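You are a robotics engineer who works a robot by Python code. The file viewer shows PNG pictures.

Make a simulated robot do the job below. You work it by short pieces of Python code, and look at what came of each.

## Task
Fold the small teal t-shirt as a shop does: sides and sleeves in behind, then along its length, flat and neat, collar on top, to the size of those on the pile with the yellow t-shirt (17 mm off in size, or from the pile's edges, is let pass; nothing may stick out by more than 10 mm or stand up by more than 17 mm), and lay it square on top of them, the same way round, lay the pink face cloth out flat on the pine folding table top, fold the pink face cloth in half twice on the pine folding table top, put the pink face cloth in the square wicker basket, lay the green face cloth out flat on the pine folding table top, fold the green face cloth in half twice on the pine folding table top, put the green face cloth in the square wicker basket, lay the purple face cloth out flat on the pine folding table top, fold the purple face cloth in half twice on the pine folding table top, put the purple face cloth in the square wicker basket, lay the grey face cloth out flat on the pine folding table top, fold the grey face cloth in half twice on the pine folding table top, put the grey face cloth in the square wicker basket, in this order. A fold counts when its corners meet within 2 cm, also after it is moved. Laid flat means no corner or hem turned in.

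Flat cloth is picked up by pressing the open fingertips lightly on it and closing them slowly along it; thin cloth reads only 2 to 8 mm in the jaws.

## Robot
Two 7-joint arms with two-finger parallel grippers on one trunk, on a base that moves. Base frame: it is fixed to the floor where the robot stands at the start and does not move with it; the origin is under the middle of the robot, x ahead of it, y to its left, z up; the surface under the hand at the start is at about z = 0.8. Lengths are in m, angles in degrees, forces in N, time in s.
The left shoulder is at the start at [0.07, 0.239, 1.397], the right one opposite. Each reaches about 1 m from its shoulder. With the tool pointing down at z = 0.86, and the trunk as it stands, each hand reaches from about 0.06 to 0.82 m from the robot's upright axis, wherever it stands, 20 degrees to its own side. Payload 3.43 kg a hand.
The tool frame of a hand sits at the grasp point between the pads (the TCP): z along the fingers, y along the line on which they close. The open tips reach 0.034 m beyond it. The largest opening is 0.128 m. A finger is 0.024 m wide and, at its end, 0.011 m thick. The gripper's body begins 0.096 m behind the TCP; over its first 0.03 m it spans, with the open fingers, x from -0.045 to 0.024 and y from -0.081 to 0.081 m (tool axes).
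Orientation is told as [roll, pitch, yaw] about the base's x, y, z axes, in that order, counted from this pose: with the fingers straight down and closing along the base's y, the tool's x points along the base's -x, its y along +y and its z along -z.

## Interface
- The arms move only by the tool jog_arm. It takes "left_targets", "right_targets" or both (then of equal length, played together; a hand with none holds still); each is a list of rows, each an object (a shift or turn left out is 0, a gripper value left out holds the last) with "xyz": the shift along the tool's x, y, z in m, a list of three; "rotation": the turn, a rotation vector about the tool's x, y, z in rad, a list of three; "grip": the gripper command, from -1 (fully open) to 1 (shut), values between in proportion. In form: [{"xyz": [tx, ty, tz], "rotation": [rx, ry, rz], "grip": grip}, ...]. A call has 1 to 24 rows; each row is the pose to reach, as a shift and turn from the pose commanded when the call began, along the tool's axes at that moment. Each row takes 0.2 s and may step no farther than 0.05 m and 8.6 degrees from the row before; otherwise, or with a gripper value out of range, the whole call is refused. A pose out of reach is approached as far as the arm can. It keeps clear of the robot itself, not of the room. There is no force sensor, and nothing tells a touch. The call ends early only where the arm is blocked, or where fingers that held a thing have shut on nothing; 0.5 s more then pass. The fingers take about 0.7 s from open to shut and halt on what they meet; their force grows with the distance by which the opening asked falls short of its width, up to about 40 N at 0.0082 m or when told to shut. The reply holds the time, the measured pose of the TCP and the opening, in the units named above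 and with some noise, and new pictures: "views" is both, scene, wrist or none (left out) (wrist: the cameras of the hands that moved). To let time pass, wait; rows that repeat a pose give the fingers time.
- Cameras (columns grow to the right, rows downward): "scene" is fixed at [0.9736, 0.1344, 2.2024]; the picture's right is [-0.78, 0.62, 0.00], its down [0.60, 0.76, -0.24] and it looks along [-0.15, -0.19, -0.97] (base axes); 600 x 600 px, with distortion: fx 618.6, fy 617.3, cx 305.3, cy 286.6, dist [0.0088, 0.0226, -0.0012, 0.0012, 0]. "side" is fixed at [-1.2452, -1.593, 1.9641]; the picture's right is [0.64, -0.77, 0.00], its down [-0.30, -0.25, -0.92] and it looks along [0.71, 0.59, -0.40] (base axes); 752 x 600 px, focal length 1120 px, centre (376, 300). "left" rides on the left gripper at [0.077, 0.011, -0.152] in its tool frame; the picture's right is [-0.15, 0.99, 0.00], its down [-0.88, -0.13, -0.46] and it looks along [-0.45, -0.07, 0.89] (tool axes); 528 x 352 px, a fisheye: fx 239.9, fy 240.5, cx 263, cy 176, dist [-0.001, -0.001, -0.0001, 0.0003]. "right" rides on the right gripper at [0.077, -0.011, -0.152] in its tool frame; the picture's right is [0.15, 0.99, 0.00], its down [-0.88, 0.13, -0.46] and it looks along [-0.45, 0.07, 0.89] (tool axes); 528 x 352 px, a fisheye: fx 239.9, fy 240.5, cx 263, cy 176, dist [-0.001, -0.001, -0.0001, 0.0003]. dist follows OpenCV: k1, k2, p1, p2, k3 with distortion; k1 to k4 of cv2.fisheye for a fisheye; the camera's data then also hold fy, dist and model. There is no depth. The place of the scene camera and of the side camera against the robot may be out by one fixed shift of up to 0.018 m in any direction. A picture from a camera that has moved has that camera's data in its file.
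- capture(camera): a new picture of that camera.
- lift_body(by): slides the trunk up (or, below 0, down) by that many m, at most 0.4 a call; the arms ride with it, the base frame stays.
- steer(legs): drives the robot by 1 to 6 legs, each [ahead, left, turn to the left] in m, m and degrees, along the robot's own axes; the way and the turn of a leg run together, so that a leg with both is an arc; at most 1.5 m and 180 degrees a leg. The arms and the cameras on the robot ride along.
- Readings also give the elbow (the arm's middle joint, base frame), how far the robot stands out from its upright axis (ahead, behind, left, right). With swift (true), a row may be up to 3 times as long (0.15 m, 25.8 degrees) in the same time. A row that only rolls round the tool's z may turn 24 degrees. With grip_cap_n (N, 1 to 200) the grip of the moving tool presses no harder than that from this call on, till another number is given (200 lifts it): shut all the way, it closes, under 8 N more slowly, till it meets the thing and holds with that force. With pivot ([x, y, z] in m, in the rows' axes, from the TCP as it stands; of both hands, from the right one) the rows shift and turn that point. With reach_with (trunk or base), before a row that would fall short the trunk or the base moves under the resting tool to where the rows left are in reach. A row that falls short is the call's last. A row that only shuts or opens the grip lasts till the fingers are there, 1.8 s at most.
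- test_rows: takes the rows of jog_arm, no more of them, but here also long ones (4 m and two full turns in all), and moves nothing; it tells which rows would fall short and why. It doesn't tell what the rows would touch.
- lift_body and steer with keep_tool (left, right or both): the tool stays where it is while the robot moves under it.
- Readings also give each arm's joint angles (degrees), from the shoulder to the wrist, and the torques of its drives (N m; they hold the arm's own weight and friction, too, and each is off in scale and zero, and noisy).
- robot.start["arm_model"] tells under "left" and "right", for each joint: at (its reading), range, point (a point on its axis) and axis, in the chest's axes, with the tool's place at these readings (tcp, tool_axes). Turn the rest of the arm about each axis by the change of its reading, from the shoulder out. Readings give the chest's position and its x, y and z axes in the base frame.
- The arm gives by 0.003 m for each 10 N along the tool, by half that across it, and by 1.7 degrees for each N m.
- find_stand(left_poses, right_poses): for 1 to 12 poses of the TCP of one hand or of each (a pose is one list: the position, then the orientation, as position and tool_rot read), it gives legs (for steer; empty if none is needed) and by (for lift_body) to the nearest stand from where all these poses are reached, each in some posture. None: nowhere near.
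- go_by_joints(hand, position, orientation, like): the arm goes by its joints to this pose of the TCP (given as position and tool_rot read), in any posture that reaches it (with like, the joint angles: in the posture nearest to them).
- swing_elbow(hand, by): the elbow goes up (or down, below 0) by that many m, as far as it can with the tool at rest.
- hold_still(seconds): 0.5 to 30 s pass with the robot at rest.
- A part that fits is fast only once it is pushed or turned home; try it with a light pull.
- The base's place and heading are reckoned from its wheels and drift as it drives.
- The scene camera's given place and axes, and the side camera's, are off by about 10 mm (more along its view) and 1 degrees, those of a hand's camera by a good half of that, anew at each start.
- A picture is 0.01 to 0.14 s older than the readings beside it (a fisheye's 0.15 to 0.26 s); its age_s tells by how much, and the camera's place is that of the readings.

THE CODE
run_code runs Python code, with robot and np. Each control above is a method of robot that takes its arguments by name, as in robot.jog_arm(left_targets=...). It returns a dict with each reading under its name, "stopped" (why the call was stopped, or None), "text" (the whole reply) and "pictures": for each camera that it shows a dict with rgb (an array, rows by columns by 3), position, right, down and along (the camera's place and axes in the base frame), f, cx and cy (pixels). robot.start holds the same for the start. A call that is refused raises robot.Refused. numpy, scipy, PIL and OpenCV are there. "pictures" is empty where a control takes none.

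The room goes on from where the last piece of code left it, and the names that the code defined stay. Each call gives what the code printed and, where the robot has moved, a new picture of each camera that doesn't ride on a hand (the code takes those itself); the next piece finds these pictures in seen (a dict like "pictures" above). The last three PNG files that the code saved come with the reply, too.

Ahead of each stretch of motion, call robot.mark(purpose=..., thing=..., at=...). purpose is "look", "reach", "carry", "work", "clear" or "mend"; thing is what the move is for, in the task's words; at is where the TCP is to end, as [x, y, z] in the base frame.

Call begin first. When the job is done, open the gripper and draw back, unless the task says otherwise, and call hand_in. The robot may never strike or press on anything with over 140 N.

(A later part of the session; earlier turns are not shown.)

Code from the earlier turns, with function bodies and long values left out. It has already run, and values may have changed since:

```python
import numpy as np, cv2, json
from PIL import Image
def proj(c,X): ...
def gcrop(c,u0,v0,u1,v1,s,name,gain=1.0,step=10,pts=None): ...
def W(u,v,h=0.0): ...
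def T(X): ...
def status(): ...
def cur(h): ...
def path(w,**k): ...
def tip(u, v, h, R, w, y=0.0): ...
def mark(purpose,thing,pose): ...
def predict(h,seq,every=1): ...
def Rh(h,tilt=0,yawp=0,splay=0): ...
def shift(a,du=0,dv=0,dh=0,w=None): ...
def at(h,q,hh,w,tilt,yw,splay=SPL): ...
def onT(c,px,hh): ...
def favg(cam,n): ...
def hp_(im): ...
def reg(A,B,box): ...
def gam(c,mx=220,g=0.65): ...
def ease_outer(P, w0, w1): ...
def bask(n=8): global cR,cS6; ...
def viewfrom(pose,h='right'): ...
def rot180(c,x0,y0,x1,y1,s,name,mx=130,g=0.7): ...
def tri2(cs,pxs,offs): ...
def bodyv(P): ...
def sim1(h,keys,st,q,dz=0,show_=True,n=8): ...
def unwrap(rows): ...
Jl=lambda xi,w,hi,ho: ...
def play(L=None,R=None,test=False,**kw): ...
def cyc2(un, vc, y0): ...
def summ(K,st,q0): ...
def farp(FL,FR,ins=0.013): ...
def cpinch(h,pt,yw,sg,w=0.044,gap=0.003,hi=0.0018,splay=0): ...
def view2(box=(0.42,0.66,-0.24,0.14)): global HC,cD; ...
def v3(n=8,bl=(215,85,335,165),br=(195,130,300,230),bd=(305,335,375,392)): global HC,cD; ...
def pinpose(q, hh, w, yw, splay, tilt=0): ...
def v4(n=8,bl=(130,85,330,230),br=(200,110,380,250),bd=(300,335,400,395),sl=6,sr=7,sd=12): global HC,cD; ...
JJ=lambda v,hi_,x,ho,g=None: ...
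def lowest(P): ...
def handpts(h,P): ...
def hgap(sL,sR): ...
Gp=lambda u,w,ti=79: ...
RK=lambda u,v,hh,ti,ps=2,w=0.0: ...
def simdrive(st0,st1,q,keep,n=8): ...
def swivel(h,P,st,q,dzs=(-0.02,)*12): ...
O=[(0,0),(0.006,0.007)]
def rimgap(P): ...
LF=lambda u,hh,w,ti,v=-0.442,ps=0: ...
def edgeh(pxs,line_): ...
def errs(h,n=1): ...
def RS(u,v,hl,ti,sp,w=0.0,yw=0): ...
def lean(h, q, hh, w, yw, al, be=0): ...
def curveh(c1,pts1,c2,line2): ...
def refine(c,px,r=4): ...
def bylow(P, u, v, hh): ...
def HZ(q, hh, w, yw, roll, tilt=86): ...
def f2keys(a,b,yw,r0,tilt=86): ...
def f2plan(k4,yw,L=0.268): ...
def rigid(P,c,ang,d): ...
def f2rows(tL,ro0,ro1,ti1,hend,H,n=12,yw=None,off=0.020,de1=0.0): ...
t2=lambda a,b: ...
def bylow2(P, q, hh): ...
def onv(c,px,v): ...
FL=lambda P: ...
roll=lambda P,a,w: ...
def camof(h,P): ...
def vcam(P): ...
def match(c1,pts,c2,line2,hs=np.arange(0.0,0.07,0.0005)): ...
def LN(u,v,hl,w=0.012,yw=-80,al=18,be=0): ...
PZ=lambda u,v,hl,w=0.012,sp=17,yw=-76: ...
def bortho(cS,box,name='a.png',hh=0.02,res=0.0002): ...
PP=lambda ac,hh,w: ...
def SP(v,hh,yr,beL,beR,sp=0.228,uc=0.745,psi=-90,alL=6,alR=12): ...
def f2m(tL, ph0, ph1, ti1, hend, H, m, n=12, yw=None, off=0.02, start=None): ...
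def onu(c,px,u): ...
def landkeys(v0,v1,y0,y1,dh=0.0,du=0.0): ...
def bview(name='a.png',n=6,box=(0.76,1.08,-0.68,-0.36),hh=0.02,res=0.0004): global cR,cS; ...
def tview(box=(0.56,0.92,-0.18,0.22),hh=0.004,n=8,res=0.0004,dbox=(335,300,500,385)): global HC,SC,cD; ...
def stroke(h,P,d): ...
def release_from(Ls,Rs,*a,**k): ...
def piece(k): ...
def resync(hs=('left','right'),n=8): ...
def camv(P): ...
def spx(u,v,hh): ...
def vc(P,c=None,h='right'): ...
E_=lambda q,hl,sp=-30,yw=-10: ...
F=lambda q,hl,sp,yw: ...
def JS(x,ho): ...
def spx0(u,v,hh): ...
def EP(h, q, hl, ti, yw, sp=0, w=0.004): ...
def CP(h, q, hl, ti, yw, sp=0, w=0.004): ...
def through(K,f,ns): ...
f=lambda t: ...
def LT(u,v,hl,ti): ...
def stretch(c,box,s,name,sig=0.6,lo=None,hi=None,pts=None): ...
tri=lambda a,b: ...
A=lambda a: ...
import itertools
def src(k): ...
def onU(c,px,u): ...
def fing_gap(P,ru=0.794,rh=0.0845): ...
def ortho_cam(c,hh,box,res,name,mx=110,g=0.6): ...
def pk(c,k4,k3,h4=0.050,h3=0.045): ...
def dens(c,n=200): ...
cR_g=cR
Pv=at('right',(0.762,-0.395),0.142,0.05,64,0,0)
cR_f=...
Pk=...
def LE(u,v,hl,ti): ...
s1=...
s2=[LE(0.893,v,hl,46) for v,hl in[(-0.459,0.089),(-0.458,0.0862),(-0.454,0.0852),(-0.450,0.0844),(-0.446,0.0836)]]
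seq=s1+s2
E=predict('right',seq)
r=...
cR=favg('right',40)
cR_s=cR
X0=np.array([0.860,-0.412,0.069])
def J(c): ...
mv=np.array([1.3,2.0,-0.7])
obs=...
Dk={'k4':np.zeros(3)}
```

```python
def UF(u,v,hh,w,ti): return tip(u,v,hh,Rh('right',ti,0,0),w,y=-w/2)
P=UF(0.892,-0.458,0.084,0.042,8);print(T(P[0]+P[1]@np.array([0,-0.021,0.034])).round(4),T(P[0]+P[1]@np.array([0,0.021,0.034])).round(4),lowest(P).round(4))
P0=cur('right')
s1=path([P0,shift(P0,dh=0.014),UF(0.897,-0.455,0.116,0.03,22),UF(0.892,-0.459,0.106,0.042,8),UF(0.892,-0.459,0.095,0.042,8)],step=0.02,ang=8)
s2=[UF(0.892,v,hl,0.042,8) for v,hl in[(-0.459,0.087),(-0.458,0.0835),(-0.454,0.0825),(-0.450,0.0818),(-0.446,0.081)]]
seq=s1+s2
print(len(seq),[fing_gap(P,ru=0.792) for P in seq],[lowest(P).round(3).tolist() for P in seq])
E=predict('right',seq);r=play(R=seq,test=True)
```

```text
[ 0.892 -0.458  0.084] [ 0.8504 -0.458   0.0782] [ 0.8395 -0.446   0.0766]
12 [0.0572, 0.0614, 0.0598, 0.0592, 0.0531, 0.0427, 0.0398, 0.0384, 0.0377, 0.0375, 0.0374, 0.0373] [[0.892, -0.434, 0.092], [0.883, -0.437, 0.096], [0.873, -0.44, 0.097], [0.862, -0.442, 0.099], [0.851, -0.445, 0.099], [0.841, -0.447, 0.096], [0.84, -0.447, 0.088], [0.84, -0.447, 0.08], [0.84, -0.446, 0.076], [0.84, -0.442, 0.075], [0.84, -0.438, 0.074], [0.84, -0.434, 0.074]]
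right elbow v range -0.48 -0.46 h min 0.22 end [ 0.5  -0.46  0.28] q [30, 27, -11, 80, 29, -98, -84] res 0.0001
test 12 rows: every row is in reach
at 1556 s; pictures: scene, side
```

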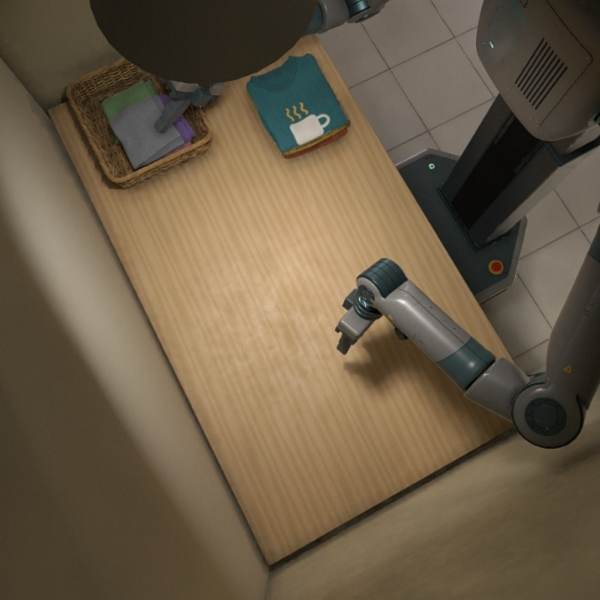

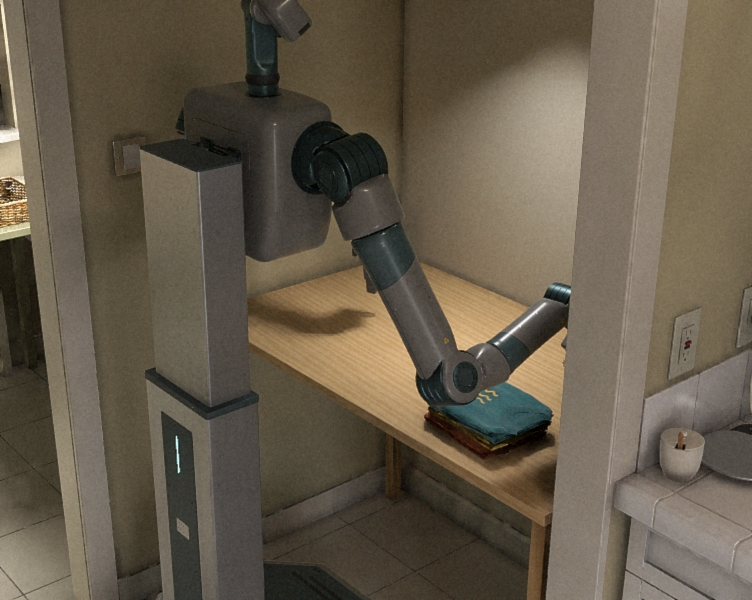

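```python
s1=path([P0,shift(P0,dh=0.026),UF(0.897,-0.455,0.126,0.03,22),UF(0.892,-0.459,0.112,0.042,8),UF(0.892,-0.459,0.097,0.042,8)],step=0.02,ang=8)
seq=s1+s2;print([lowest(P).round(3).tolist() for P in s1])
mark('mend','grey face cloth',seq[-1]);r=play(R=seq);status()
cR=favg('right',30);cS=favg('scene',40);cR_p=cR
gcrop(gam(cR,130,0.7),190,20,350,240,4,'b.png',step=10)
bortho(cS,(0.78,1.02,-0.66,-0.36),'a.png',0.08,0.0003)
q=proj(cR,W(0.86,-0.41,0.07)[None])[0].astype(int);gcrop(gam(cR,130,0.7),q[0]-22,q[1]-24,q[0]+22,q[1]+16,20,'c.png',step=2)
```

```text
[[0.893, -0.434, 0.092], [0.889, -0.435, 0.106], [0.879, -0.438, 0.108], [0.869, -0.441, 0.108], [0.858, -0.443, 0.108], [0.848, -0.445, 0.107], [0.84, -0.447, 0.098], [0.84, -0.447, 0.09]]
left tcp [0.7434 0.1901 0.1319] err [ 0.6 -0.9 -0.3] ori [-70.4   9.1 -13.6] w 0.0458 elbow [0.58 0.46 0.44] q [63, 42, -94, 115, 46, -85, 9]
right tcp [ 0.8669 -0.4464  0.1116] err [ 0.5 -0.4 -0.1] ori [90.  -0.  -7.8] w 0.0418 elbow [ 0.5  -0.47  0.28] q [30, 27, -11, 81, 29, -99, -84]
t 1558.5 stopped None chest z 1.3956
at 1558 s; pictures: scene, side, b.png, a.png, c.png
```

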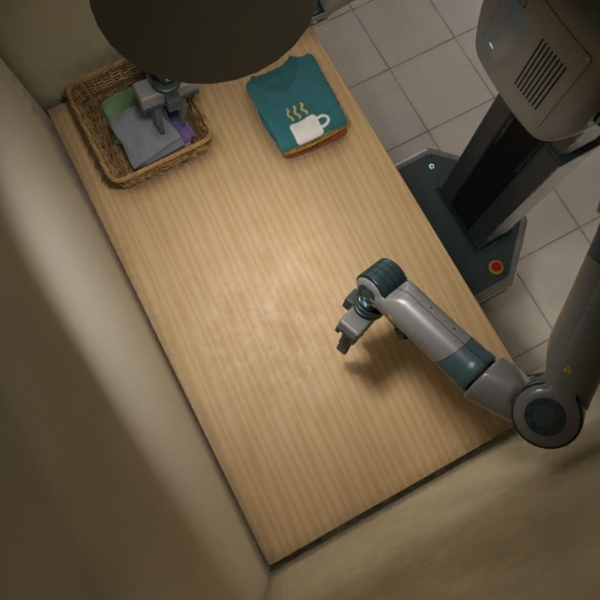

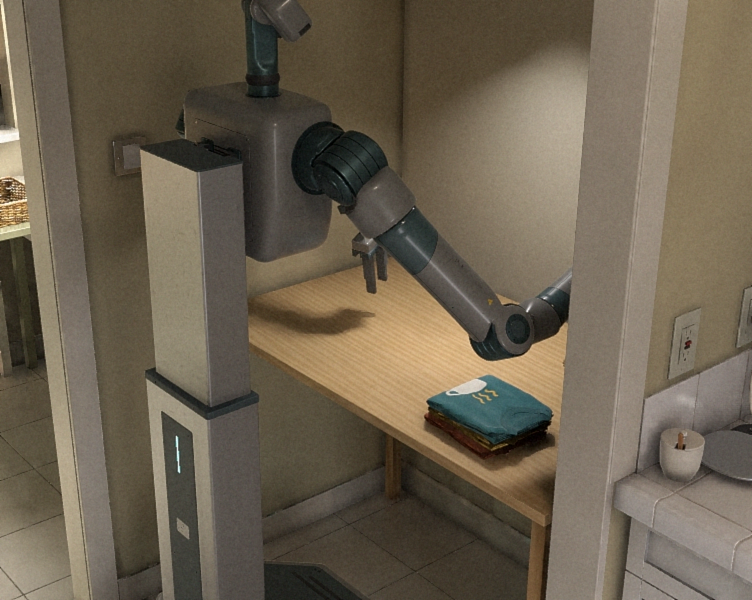

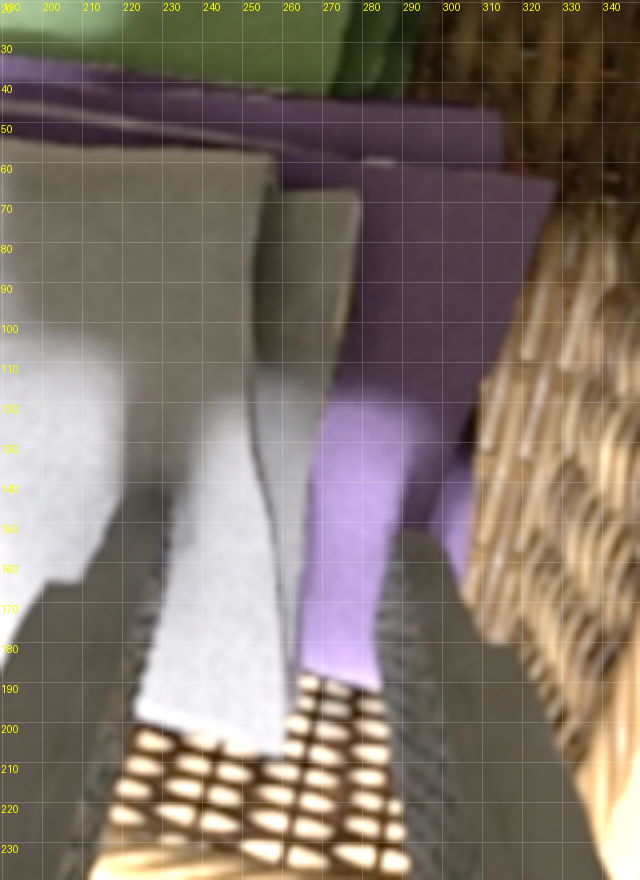

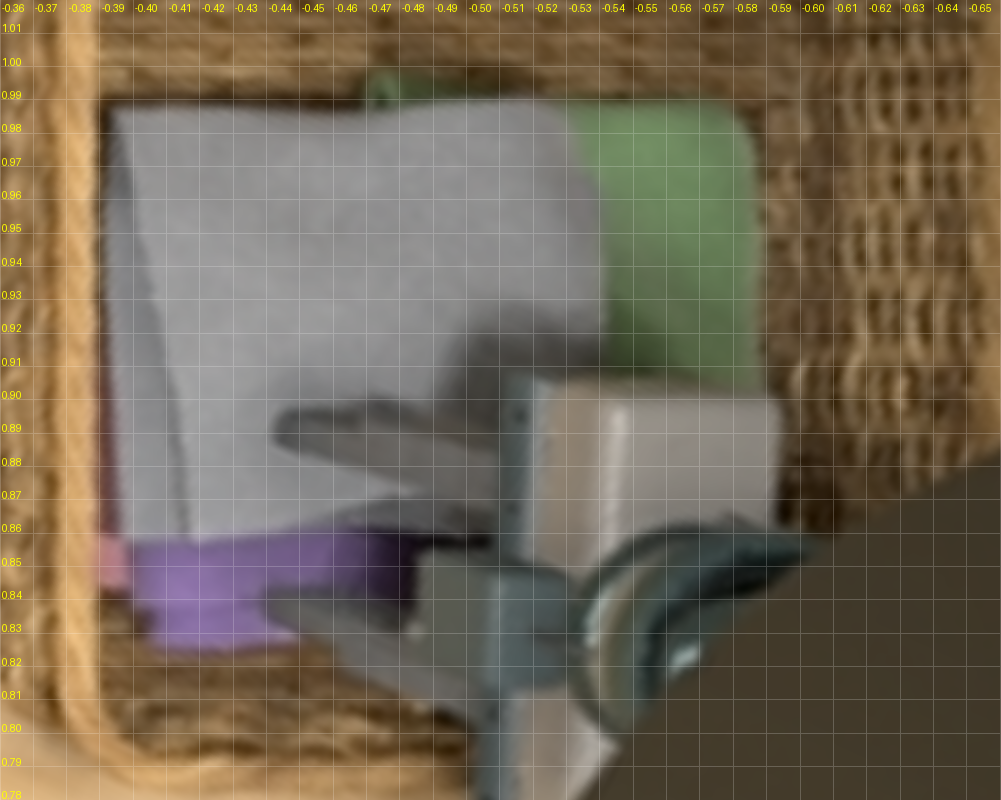

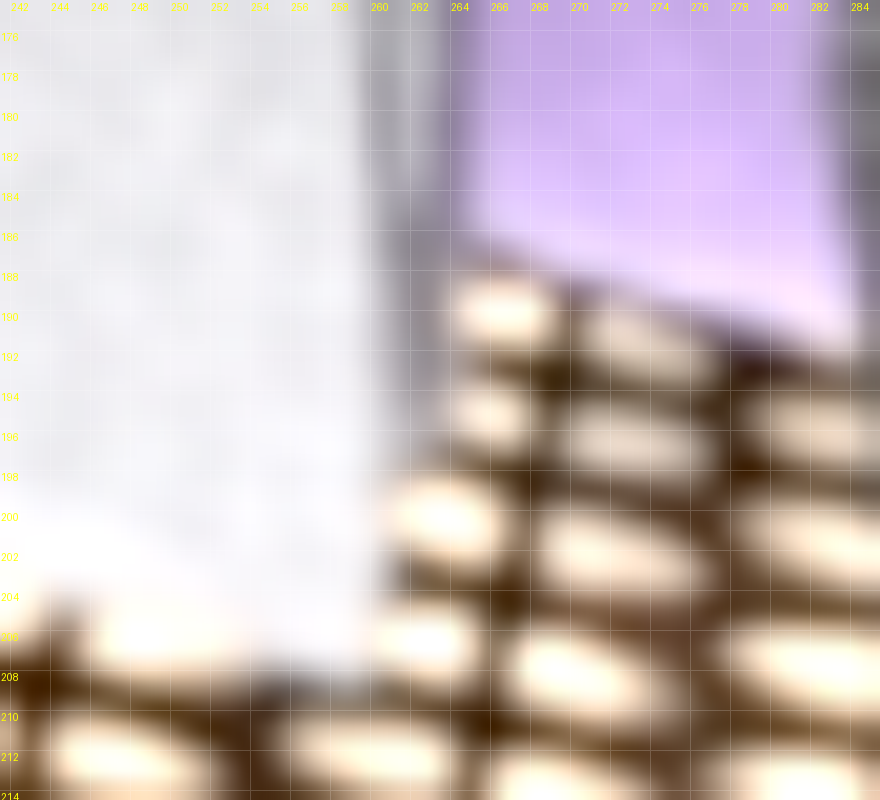

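```python
s2=[UF(0.8915,-0.443,0.0805,0.042,8),UF(0.891,-0.441,0.080,0.042,8),UF(0.891,-0.441,0.080,0.042,8)]
r=play(R=s2)
Pu=UF(0.891,-0.441,0.092,0.042,8)
seq=[Pu]+path([Pu,UF(0.889,-0.44,0.145,0.044,14),at('right',(0.815,-0.415),0.158,0.048,40,0,0),Pv],step=0.035)
print([fing_gap(P,ru=0.792) for P in seq],[lowest(P).round(3).tolist() for P in seq[:6]]);E=predict('right',seq)
mark('clear','grey face cloth',Pv);r=play(R=seq);status()
cR=favg('right',40);cS=favg('scene',40);cR_f2=cR;cS_f2=cS
q=proj(cR,W(0.855,-0.415,0.077)[None])[0].astype(int);gcrop(gam(cR,150,0.75),q[0]-16,q[1]-22,q[0]+24,q[1]+18,22,'b.png',step=2)
gcrop(gam(cR,150,0.75),225,5,325,135,7,'c.png',step=10)
bortho(cS,(0.78,1.02,-0.66,-0.36),'a.png',0.08,0.0003)
```

```text
[0.0383, 0.0405, 0.0486, 0.0472, 0.0438, 0.0409, 0.0387, 0.0372, 0.0379, 0.0419, 0.0452] [[0.839, -0.429, 0.085], [0.838, -0.429, 0.1], [0.831, -0.426, 0.124], [0.82, -0.42, 0.131], [0.809, -0.414, 0.133], [0.797, -0.408, 0.132]]
right elbow v range -0.49 -0.43 h min 0.2 end [ 0.19 -0.43  0.2 ] q [-18, 19, 5, 123, 10, -41, -79] res 0.0001
left tcp [0.7436 0.1903 0.1317] err [ 0.7 -0.8 -0.5] ori [-70.4   9.1 -13.6] w 0.0458 elbow [0.58 0.46 0.44] q [63, 42, -94, 114, 46, -85, 8]
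right tcp [ 0.7319 -0.3951  0.1565] err [ 0.5 -0.1 -0.4] ori [ 89.8   0.  -63.9] w 0.0508 elbow [ 0.19 -0.43  0.2 ] q [-18, 19, 5, 124, 11, -41, -79]
t 1562.2 stopped None chest z 1.3958
at 1562 s; pictures: scene, side, b.png, c.png, a.png
```

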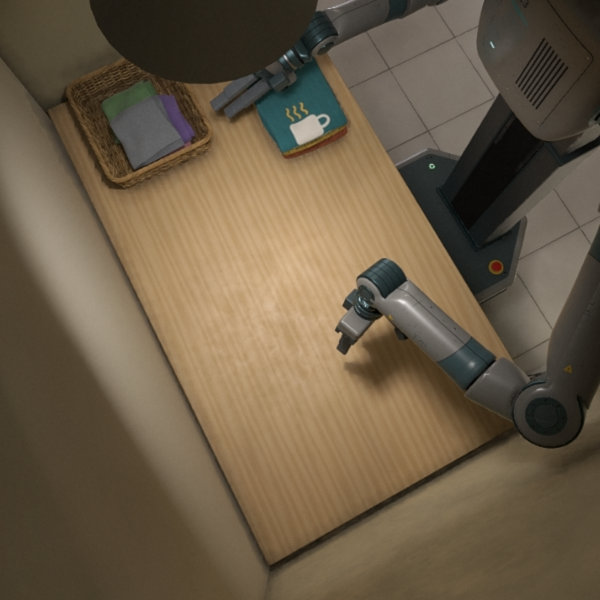

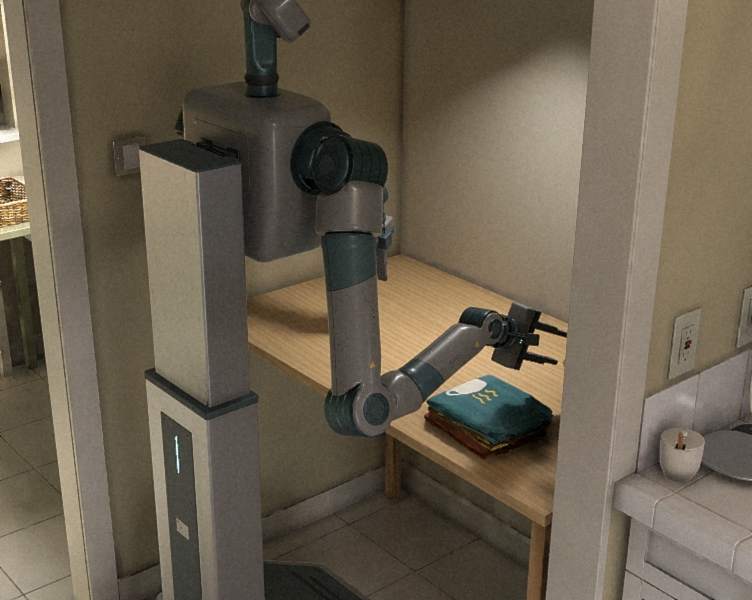

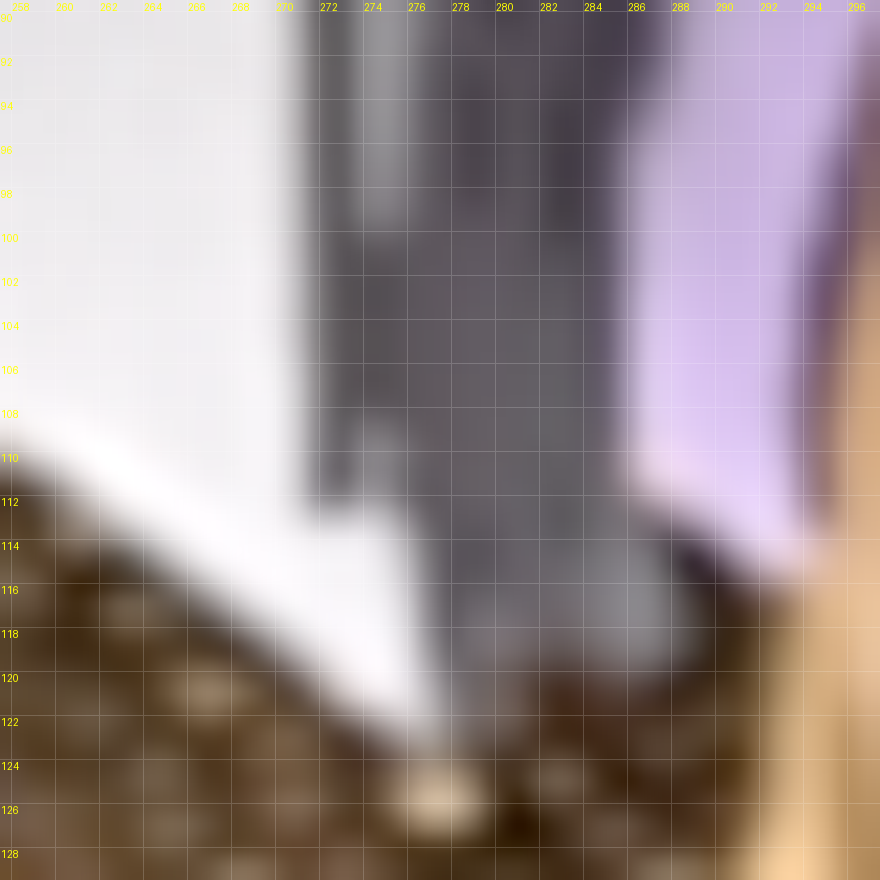

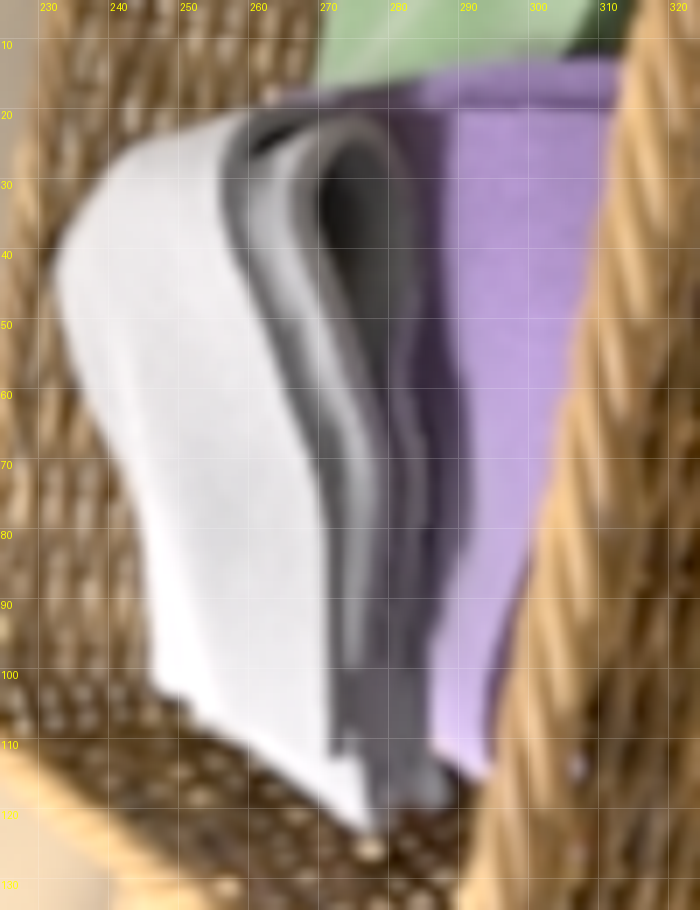

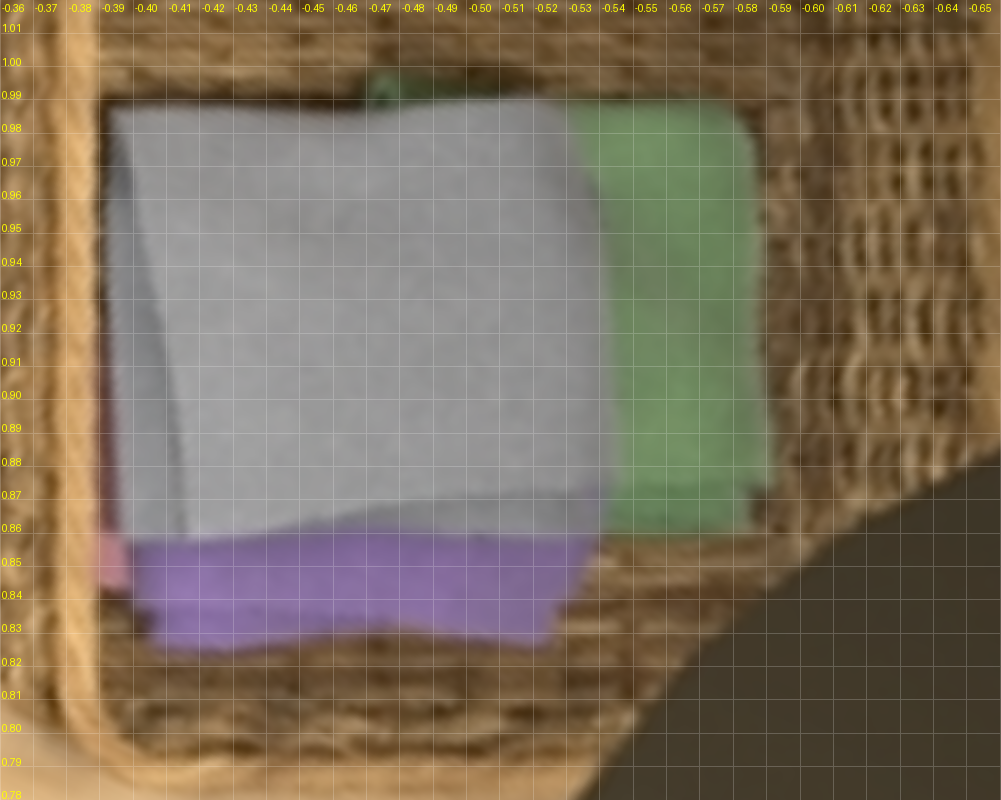

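```python
print([ (j['range']) for j in robot.start['arm_model']['right']['joints']] if 'joints' in robot.start['arm_model']['right'] else robot.start['arm_model']['right'].keys())
bortho(cS,(0.84,1.01,-0.58,-0.47),'a.png',0.08,0.00016)
Ph=RK(0.927,-0.531,0.118,1,0,0.128)
seq=path([cur('right'),at('right',(0.84,-0.45),0.185,0.09,38,0,0),RK(0.92,-0.525,0.16,8,0,0.128),Ph],step=0.04)
print(len(seq),[fing_gap(P,ru=0.792) for P in seq],[lowest(P).round(3).tolist() for P in seq])
tail=[shift(Ph,dh=-0.025),shift(Ph,dh=-0.051),shift(Ph,0,-0.022,-0.045)]
E=predict('right',seq+tail);print([camv(p).round(3) for p in tail]);r=play(R=seq+tail,test=True)
```

```text
dict_keys(['at', 'range', 'point', 'axis', 'slides', 'tcp', 'tool_axes'])
11 [0.0415, 0.0384, 0.041, 0.0463, 0.0516, 0.0561, 0.0602, 0.0648, 0.069, 0.0659, 0.0607] [[0.753, -0.39, 0.113], [0.766, -0.403, 0.122], [0.778, -0.417, 0.131], [0.789, -0.431, 0.138], [0.8, -0.445, 0.143], [0.81, -0.46, 0.145], [0.82, -0.476, 0.146], [0.831, -0.491, 0.145], [0.841, -0.506, 0.143], [0.849, -0.517, 0.13], [0.852, -0.519, 0.117]]
right elbow v range -0.52 -0.44 h min 0.21 end [ 0.6  -0.47  0.38] q [51, 29, -19, 39, 32, -87, -101] res 0.0002
[array([ 0.935, -0.638,  0.279]), array([ 0.935, -0.638,  0.253]), array([ 0.935, -0.66 ,  0.259])]
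test 14 rows: every row is in reach
at 1562 s; pictures: scene, side, a.png
```

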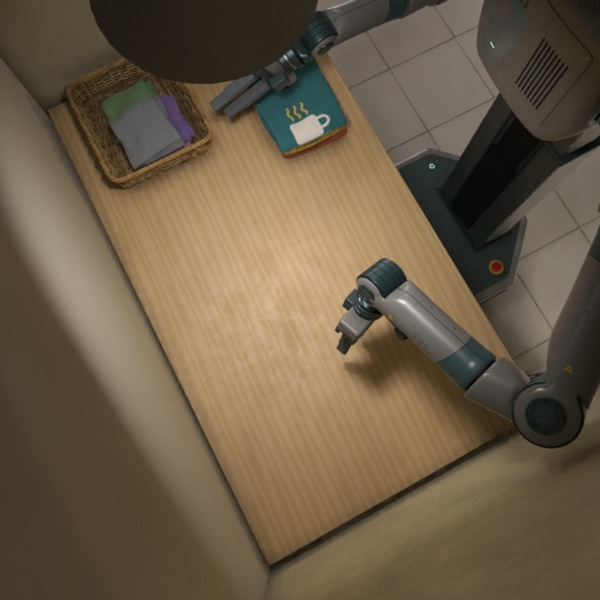

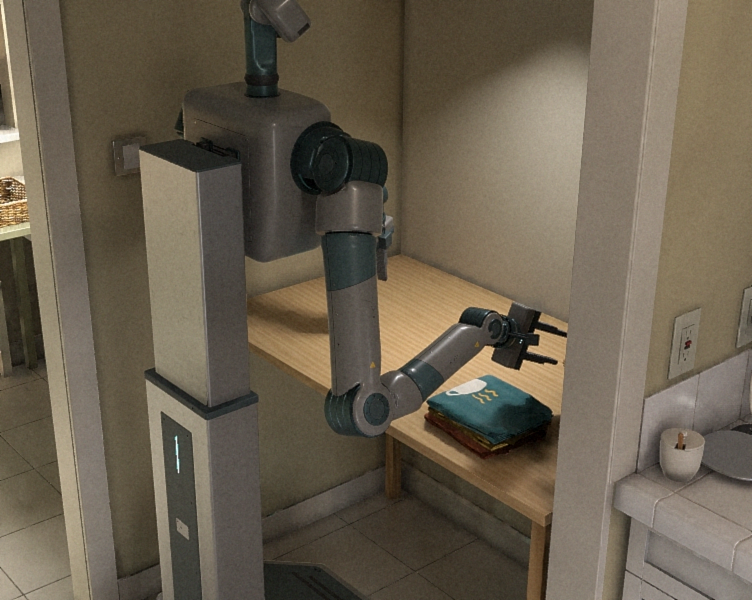

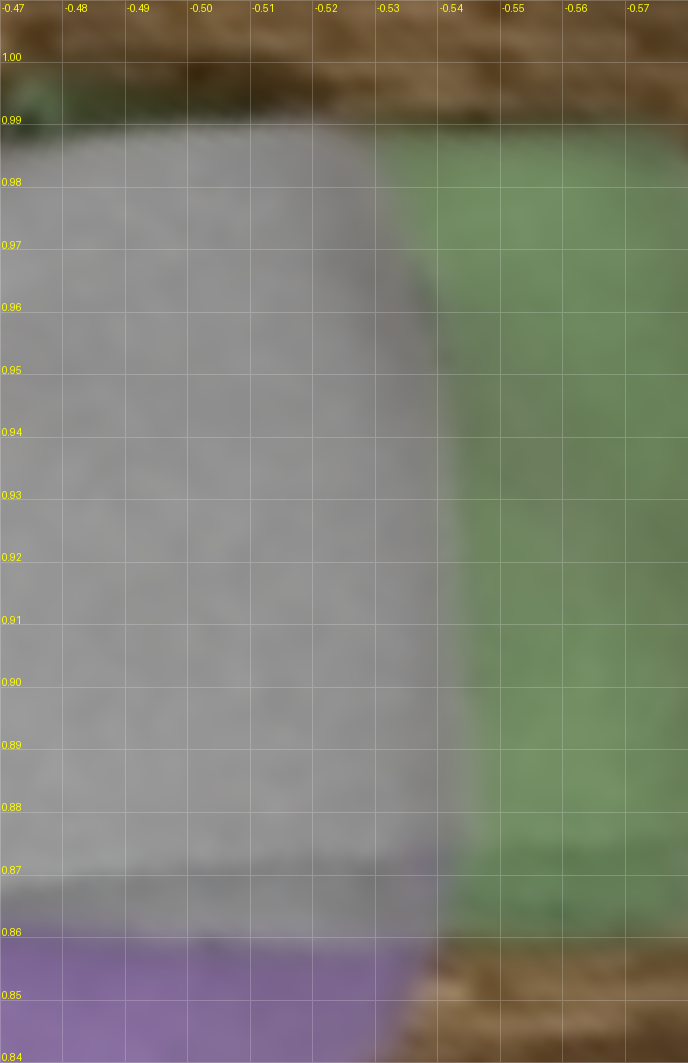

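```python
D=dens(np.array([spx(u_,v_,0.08) for u_,v_ in[(0.858,-0.416),(0.8595,-0.43),(0.863,-0.447),(0.867,-0.462),(0.8705,-0.48),(0.872,-0.50),(0.873,-0.52),(0.873,-0.535)]]))
for p_ in [(255.7,32),(258,43),(262,53),(266,63),(269.3,74),(270.6,86),(271,100),(271.5,113)]:
    rs=[tri2([cR_f2,cS],[A(p_),A(q)],O) for q in D];i=int(np.argmin([r_[1][0] for r_ in rs]));print(p_,rs[i][0])
Pk2={n_:onU(cR_f2,a,u_) for n_,a,u_ in [('k4',(272.7,113),0.860),('k3',(278.8,123.3),0.860),('k2',(282,119.5),0.858),('k1',(288.5,120),0.857)]};print(Pk2)
print({a+b:round(float(np.linalg.norm(Pk2[a]-Pk2[b])),4) for a,b in itertools.combinations(Pk2,2)})
print('left rim',[onT(cR_f2,A(p_),0.0845).round(4) for p_ in[(250,133),(265,143),(235,121)]])
Image.fromarray(gam(cR_f2,200,0.8)['rgb'][90:170,210:310]).resize((1000,800),Image.BICUBIC).save('a.png')
```

```text
(255.7, 32) [ 0.8742 -0.5073  0.1089]
(258, 43) [ 0.8735 -0.4946  0.1041]
(262, 53) [ 0.8723 -0.4834  0.0976]
(266, 63) [ 0.8707 -0.4722  0.0911]
(269.3, 74) [ 0.8674 -0.4594  0.086 ]
(270.6, 86) [ 0.8634 -0.4455  0.0839]
(271, 100) [ 0.8597 -0.429   0.0823]
(271.5, 113) [ 0.8575 -0.4145  0.0806]
{'k4': array([ 0.86  , -0.4128,  0.0766]), 'k3': array([ 0.86  , -0.3999,  0.0652]), 'k2': array([ 0.858 , -0.4056,  0.0629]), 'k1': array([ 0.857 , -0.4056,  0.0537])}
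{'k4k3': 0.0172, 'k4k2': 0.0156, 'k4k1': 0.0242, 'k3k2': 0.0065, 'k3k1': 0.0132, 'k2k1': 0.0093}
left rim [array([ 0.8988, -0.3734,  0.0845]), array([ 0.8527, -0.3761,  0.0845]), array([ 0.9602, -0.3731,  0.0845])]
at 1562 s; pictures: a.png
```

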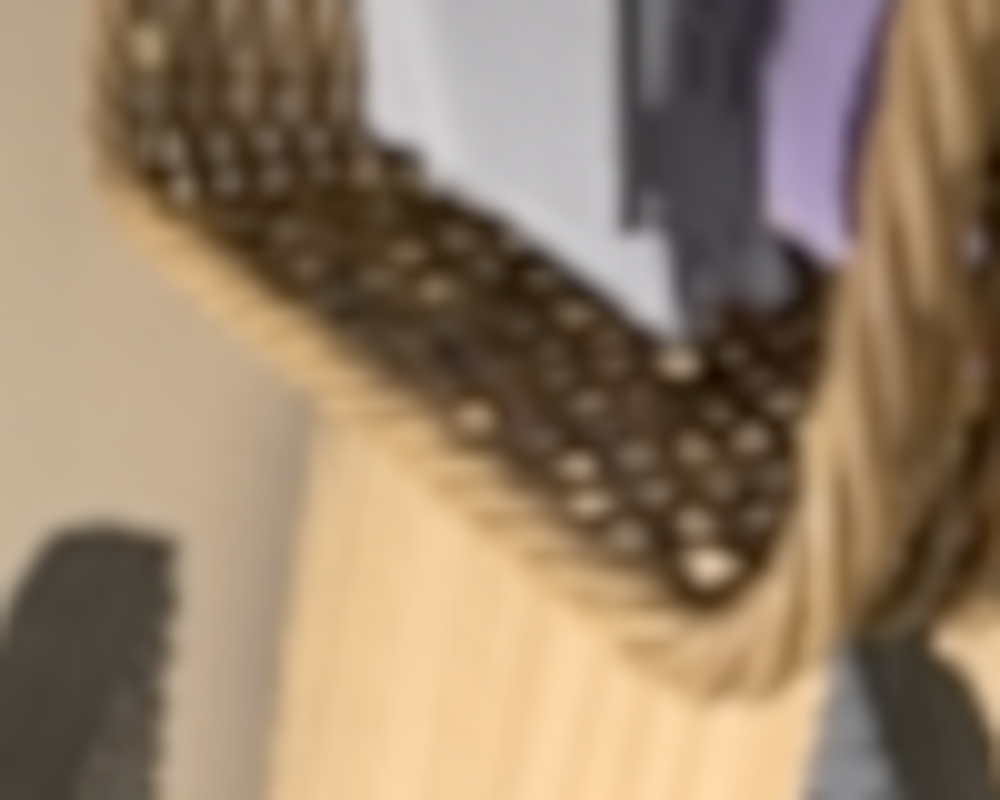

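```python
s1=path([cur('right'),at('right',(0.825,-0.435),0.158,0.046,38,0,0),UF(0.89,-0.47,0.14,0.042,12),UF(0.889,-0.473,0.101,0.042,8)],step=0.035)
s2=[UF(0.889,v,hl,0.042,8) for v,hl in[(-0.473,0.090),(-0.472,0.0855),(-0.468,0.0838),(-0.464,0.0822),(-0.461,0.081)]]
seq=s1+s2
print(len(seq),min(fing_gap(P,ru=0.792) for P in seq),[lowest(P).round(3).tolist() for P in seq[-9:]])
E=predict('right',seq);r=play(R=seq,test=True)
if 'every row' in r['text']:
    mark('mend','grey face cloth',seq[-1]);r=play(R=seq);status()
    cR=favg('right',30);cS=favg('scene',40)
    gcrop(gam(cR,130,0.7),190,40,350,260,4,'b.png',step=10)
    bortho(cS,(0.78,1.02,-0.66,-0.36),'a.png',0.08,0.0003)
```

```text
15 0.0343 [[0.822, -0.444, 0.131], [0.831, -0.453, 0.127], [0.837, -0.46, 0.109], [0.837, -0.461, 0.094], [0.837, -0.461, 0.083], [0.837, -0.46, 0.078], [0.837, -0.456, 0.076], [0.837, -0.452, 0.075], [0.837, -0.449, 0.074]]
right elbow v range -0.5 -0.44 h min 0.2 end [ 0.5  -0.48  0.29] q [30, 29, -13, 79, 31, -97, -84] res 0.0002
test 15 rows: every row is in reach
left tcp [0.7434 0.19   0.1319] err [ 0.6 -1.  -0.3] ori [-70.4   9.1 -13.6] w 0.0458 elbow [0.58 0.46 0.44] q [63, 42, -94, 115, 46, -85, 9]
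right tcp [ 0.8639 -0.4607  0.1114] err [ 0.4  0.3 -0.3] ori [90.  -0.1 -8. ] w 0.0418 elbow [ 0.5  -0.48  0.28] q [29, 29, -12, 81, 32, -97, -83]
t 1565.7 stopped None chest z 1.3957
at 1566 s; pictures: scene, side, b.png, a.png
```

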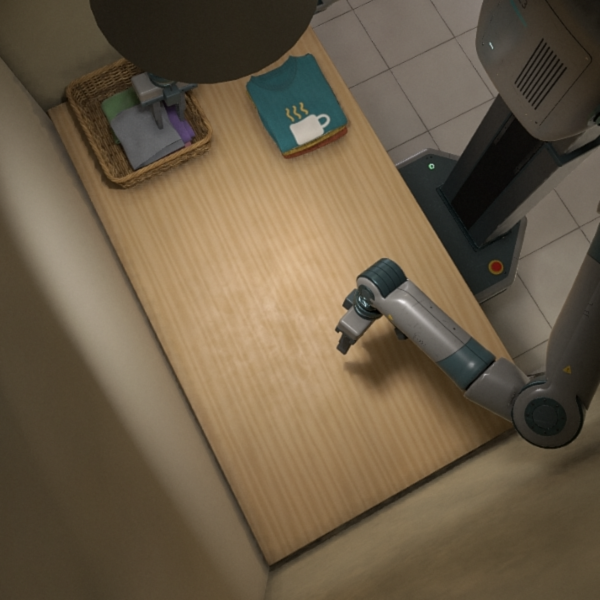

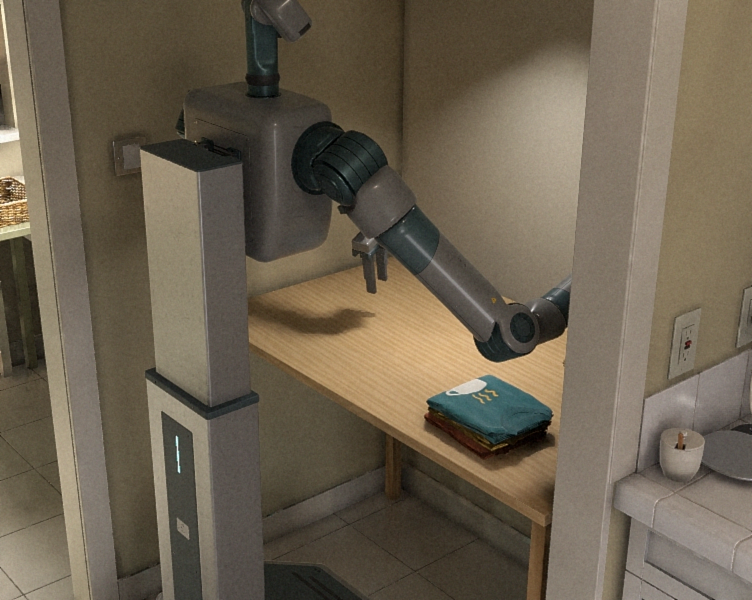

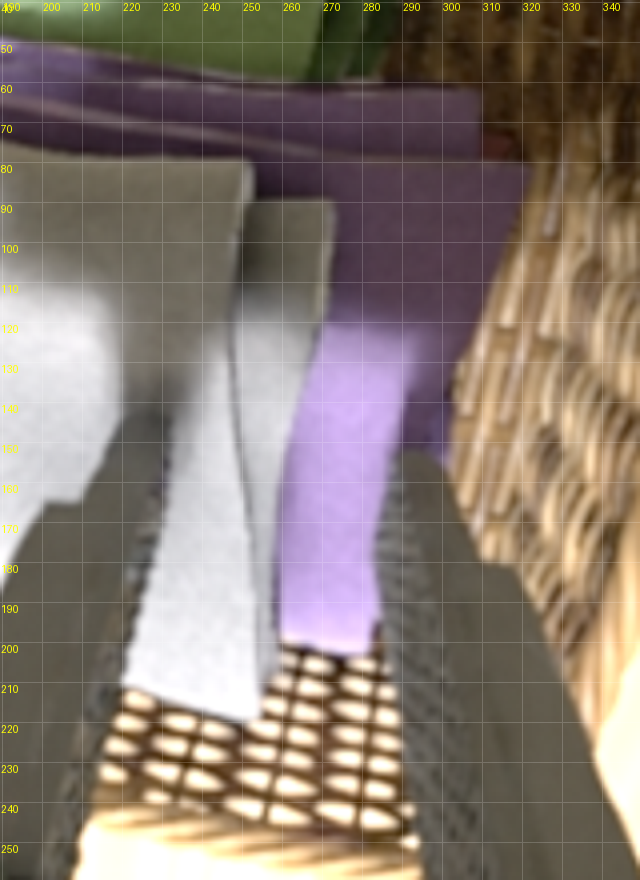

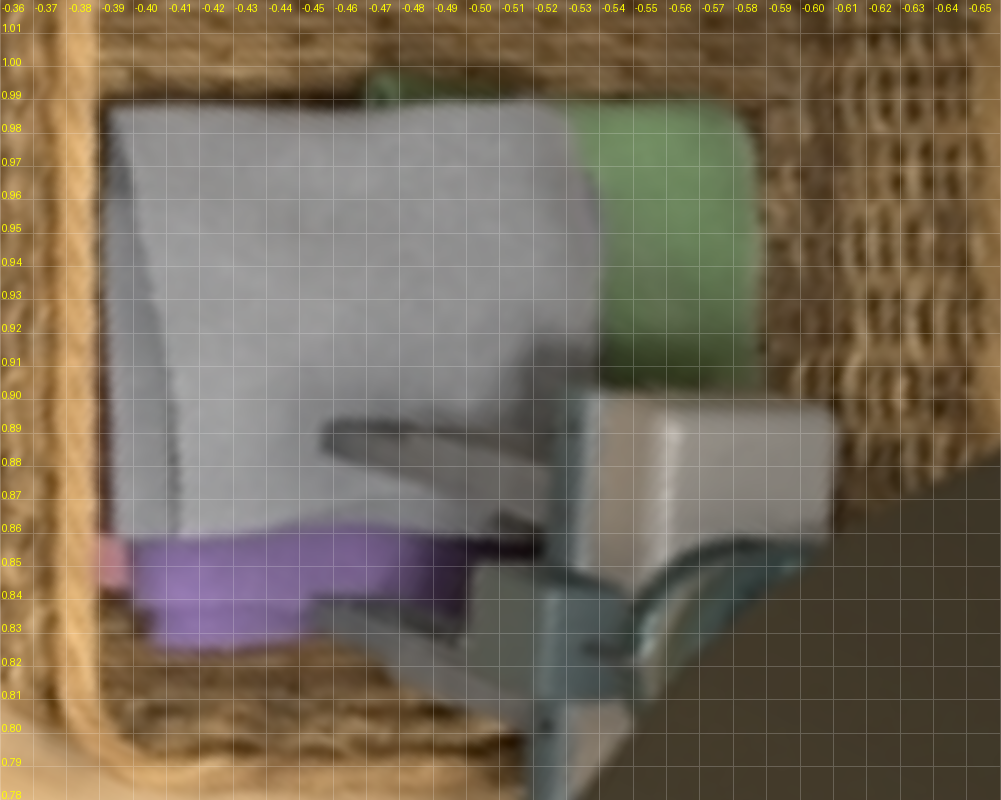

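```python
print('outer hem apex',[onT(cR,A((252.5,80)),h_).round(4) for h_ in(0.078,0.085)],'inner ring',[onT(cR,A((273,90)),h_).round(4) for h_ in(0.072,0.08)])
def EG(un,vn,hh,w,yw=11,ti=0,sp=0):
    # pose by the near finger's inner face, left edge, at its tip
    R=Rh('right',ti,yw,sp);P=(W(0.9,-0.5,0.1),R,w);c=[T(P[0]+R@np.array([x,w/2,0.034])) for x in(-0.012,0.012)];c=max(c,key=lambda t:t[1])
    return shift(P,un-c[0],vn-c[1],hh-c[2])
def pads(P): return [[T(P[0]+P[1]@np.array([x,y*P[2]/2,0.034])).round(4).tolist() for x in(-0.012,0.012)] for y in(1,-1)]
Ph=EG(0.870,-0.532,0.116,0.128);print(pads(Ph),camv(Ph),camv(shift(Ph,0,-0.016,-0.045)))
Pu=shift(cur('right'),dh=0.014)
seq=[Pu]+path([Pu,shift(Pu,0.005,-0.005,0.045,0.05),shift(Ph,-0.005,0.008,0.02),Ph],step=0.025)
print(len(seq),[lowest(P).round(3).tolist() for P in seq],min(fing_gap(P) for P in seq))
tail=[shift(Ph,dh=-0.025),shift(Ph,dh=-0.05),shift(Ph,0,-0.016,-0.045)]
E=predict('right',seq+tail);r=play(R=seq+tail,test=True)
```

```text
outer hem apex [array([ 0.8814, -0.5241,  0.078 ]), array([ 0.8803, -0.5247,  0.085 ])] inner ring [array([ 0.8661, -0.5187,  0.072 ]), array([ 0.8655, -0.5196,  0.08  ])]
[[[0.87, -0.532, 0.116], [0.8746, -0.5556, 0.116]], [[0.9956, -0.5076, 0.116], [1.0002, -0.5311, 0.116]]] [ 0.96632831 -0.63450296  0.302     ] [ 0.96632831 -0.65050296  0.257     ]
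8 [[0.837, -0.449, 0.088], [0.837, -0.45, 0.099], [0.838, -0.455, 0.12], [0.842, -0.471, 0.13], [0.846, -0.49, 0.133], [0.851, -0.511, 0.133], [0.857, -0.53, 0.126], [1.006, -0.505, 0.116]] 0.0349
right elbow v range -0.49 -0.46 h min 0.29 end [ 0.61 -0.46  0.39] q [54, 27, -21, 33, 33, -86, -112] res 0.0001
test 11 rows: every row is in reach
at 1566 s; pictures: scene, side
```

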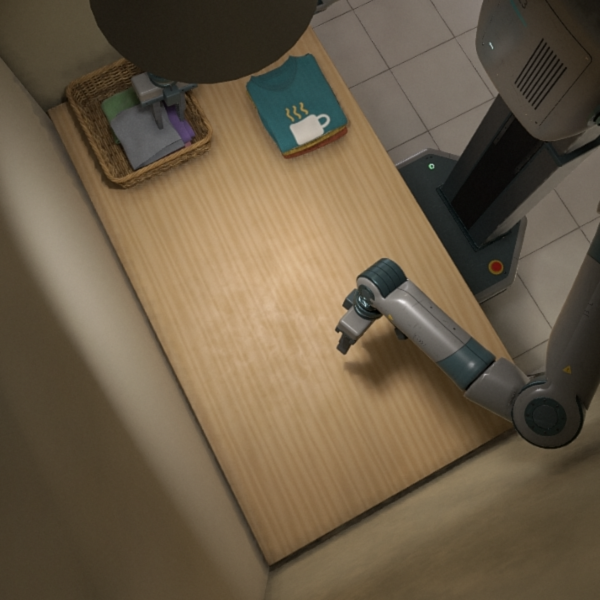

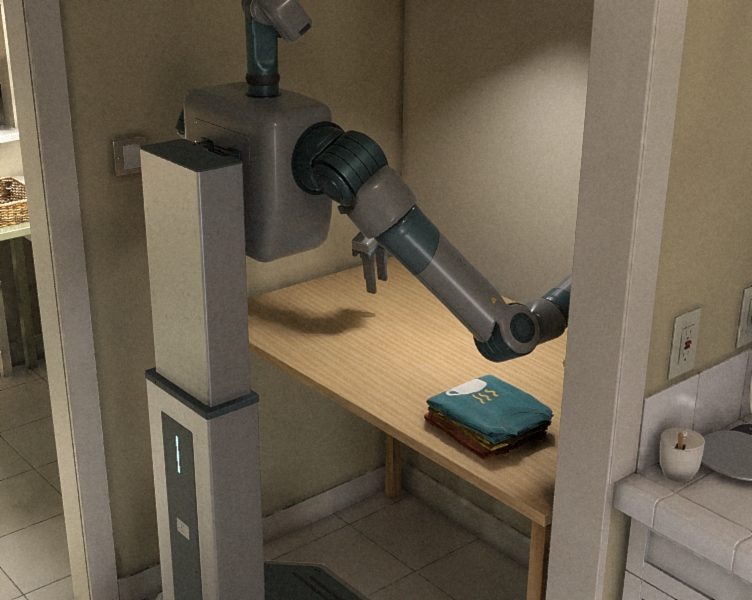

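```python
Ph=EG(0.873,-0.524,0.116,0.128,yw=9)
seq=[Pu]+path([Pu,shift(Pu,0.005,-0.005,0.045,0.05),shift(Ph,-0.005,0.008,0.02),Ph],step=0.025)
print(pads(Ph))
mark('mend','grey face cloth',shift(Ph,0,-0.016,-0.045));r=play(R=seq);status()
cR=favg('right',30);cS=favg('scene',30);cR_e=cR
print(T(cR['position']))
Image.fromarray(gam(cR,130,0.7)['rgb'][20:260,130:400]).resize((1080,960),Image.BICUBIC).save('h.png')
ortho_cam(cR,0.08,(0.83,1.03,-0.57,-0.38),0.0002,'b.png',mx=130,g=0.7)
bortho(cS,(0.78,1.04,-0.66,-0.36),'a.png',0.08,0.0003)
```

```text
[[[0.873, -0.524, 0.116], [0.8768, -0.5477, 0.116]], [[0.9994, -0.504, 0.116], [1.0032, -0.5277, 0.116]]]
left tcp [0.7431 0.1898 0.1322] err [ 0.2 -1.3  0. ] ori [-70.4   9.1 -13.6] w 0.0458 elbow [0.57 0.46 0.44] q [63, 42, -94, 115, 46, -85, 9]
right tcp [ 0.938  -0.5266  0.1495] err [-0.1 -0.8 -0.5] ori [99.2  0.1  0. ] w 0.1273 elbow [ 0.6  -0.47  0.38] q [51, 29, -19, 47, 33, -95, -105]
t 1567.8 stopped None chest z 1.3961
[ 0.9581455  -0.60187647  0.28970256]
at 1568 s; pictures: scene, side, h.png, b.png, a.png
```

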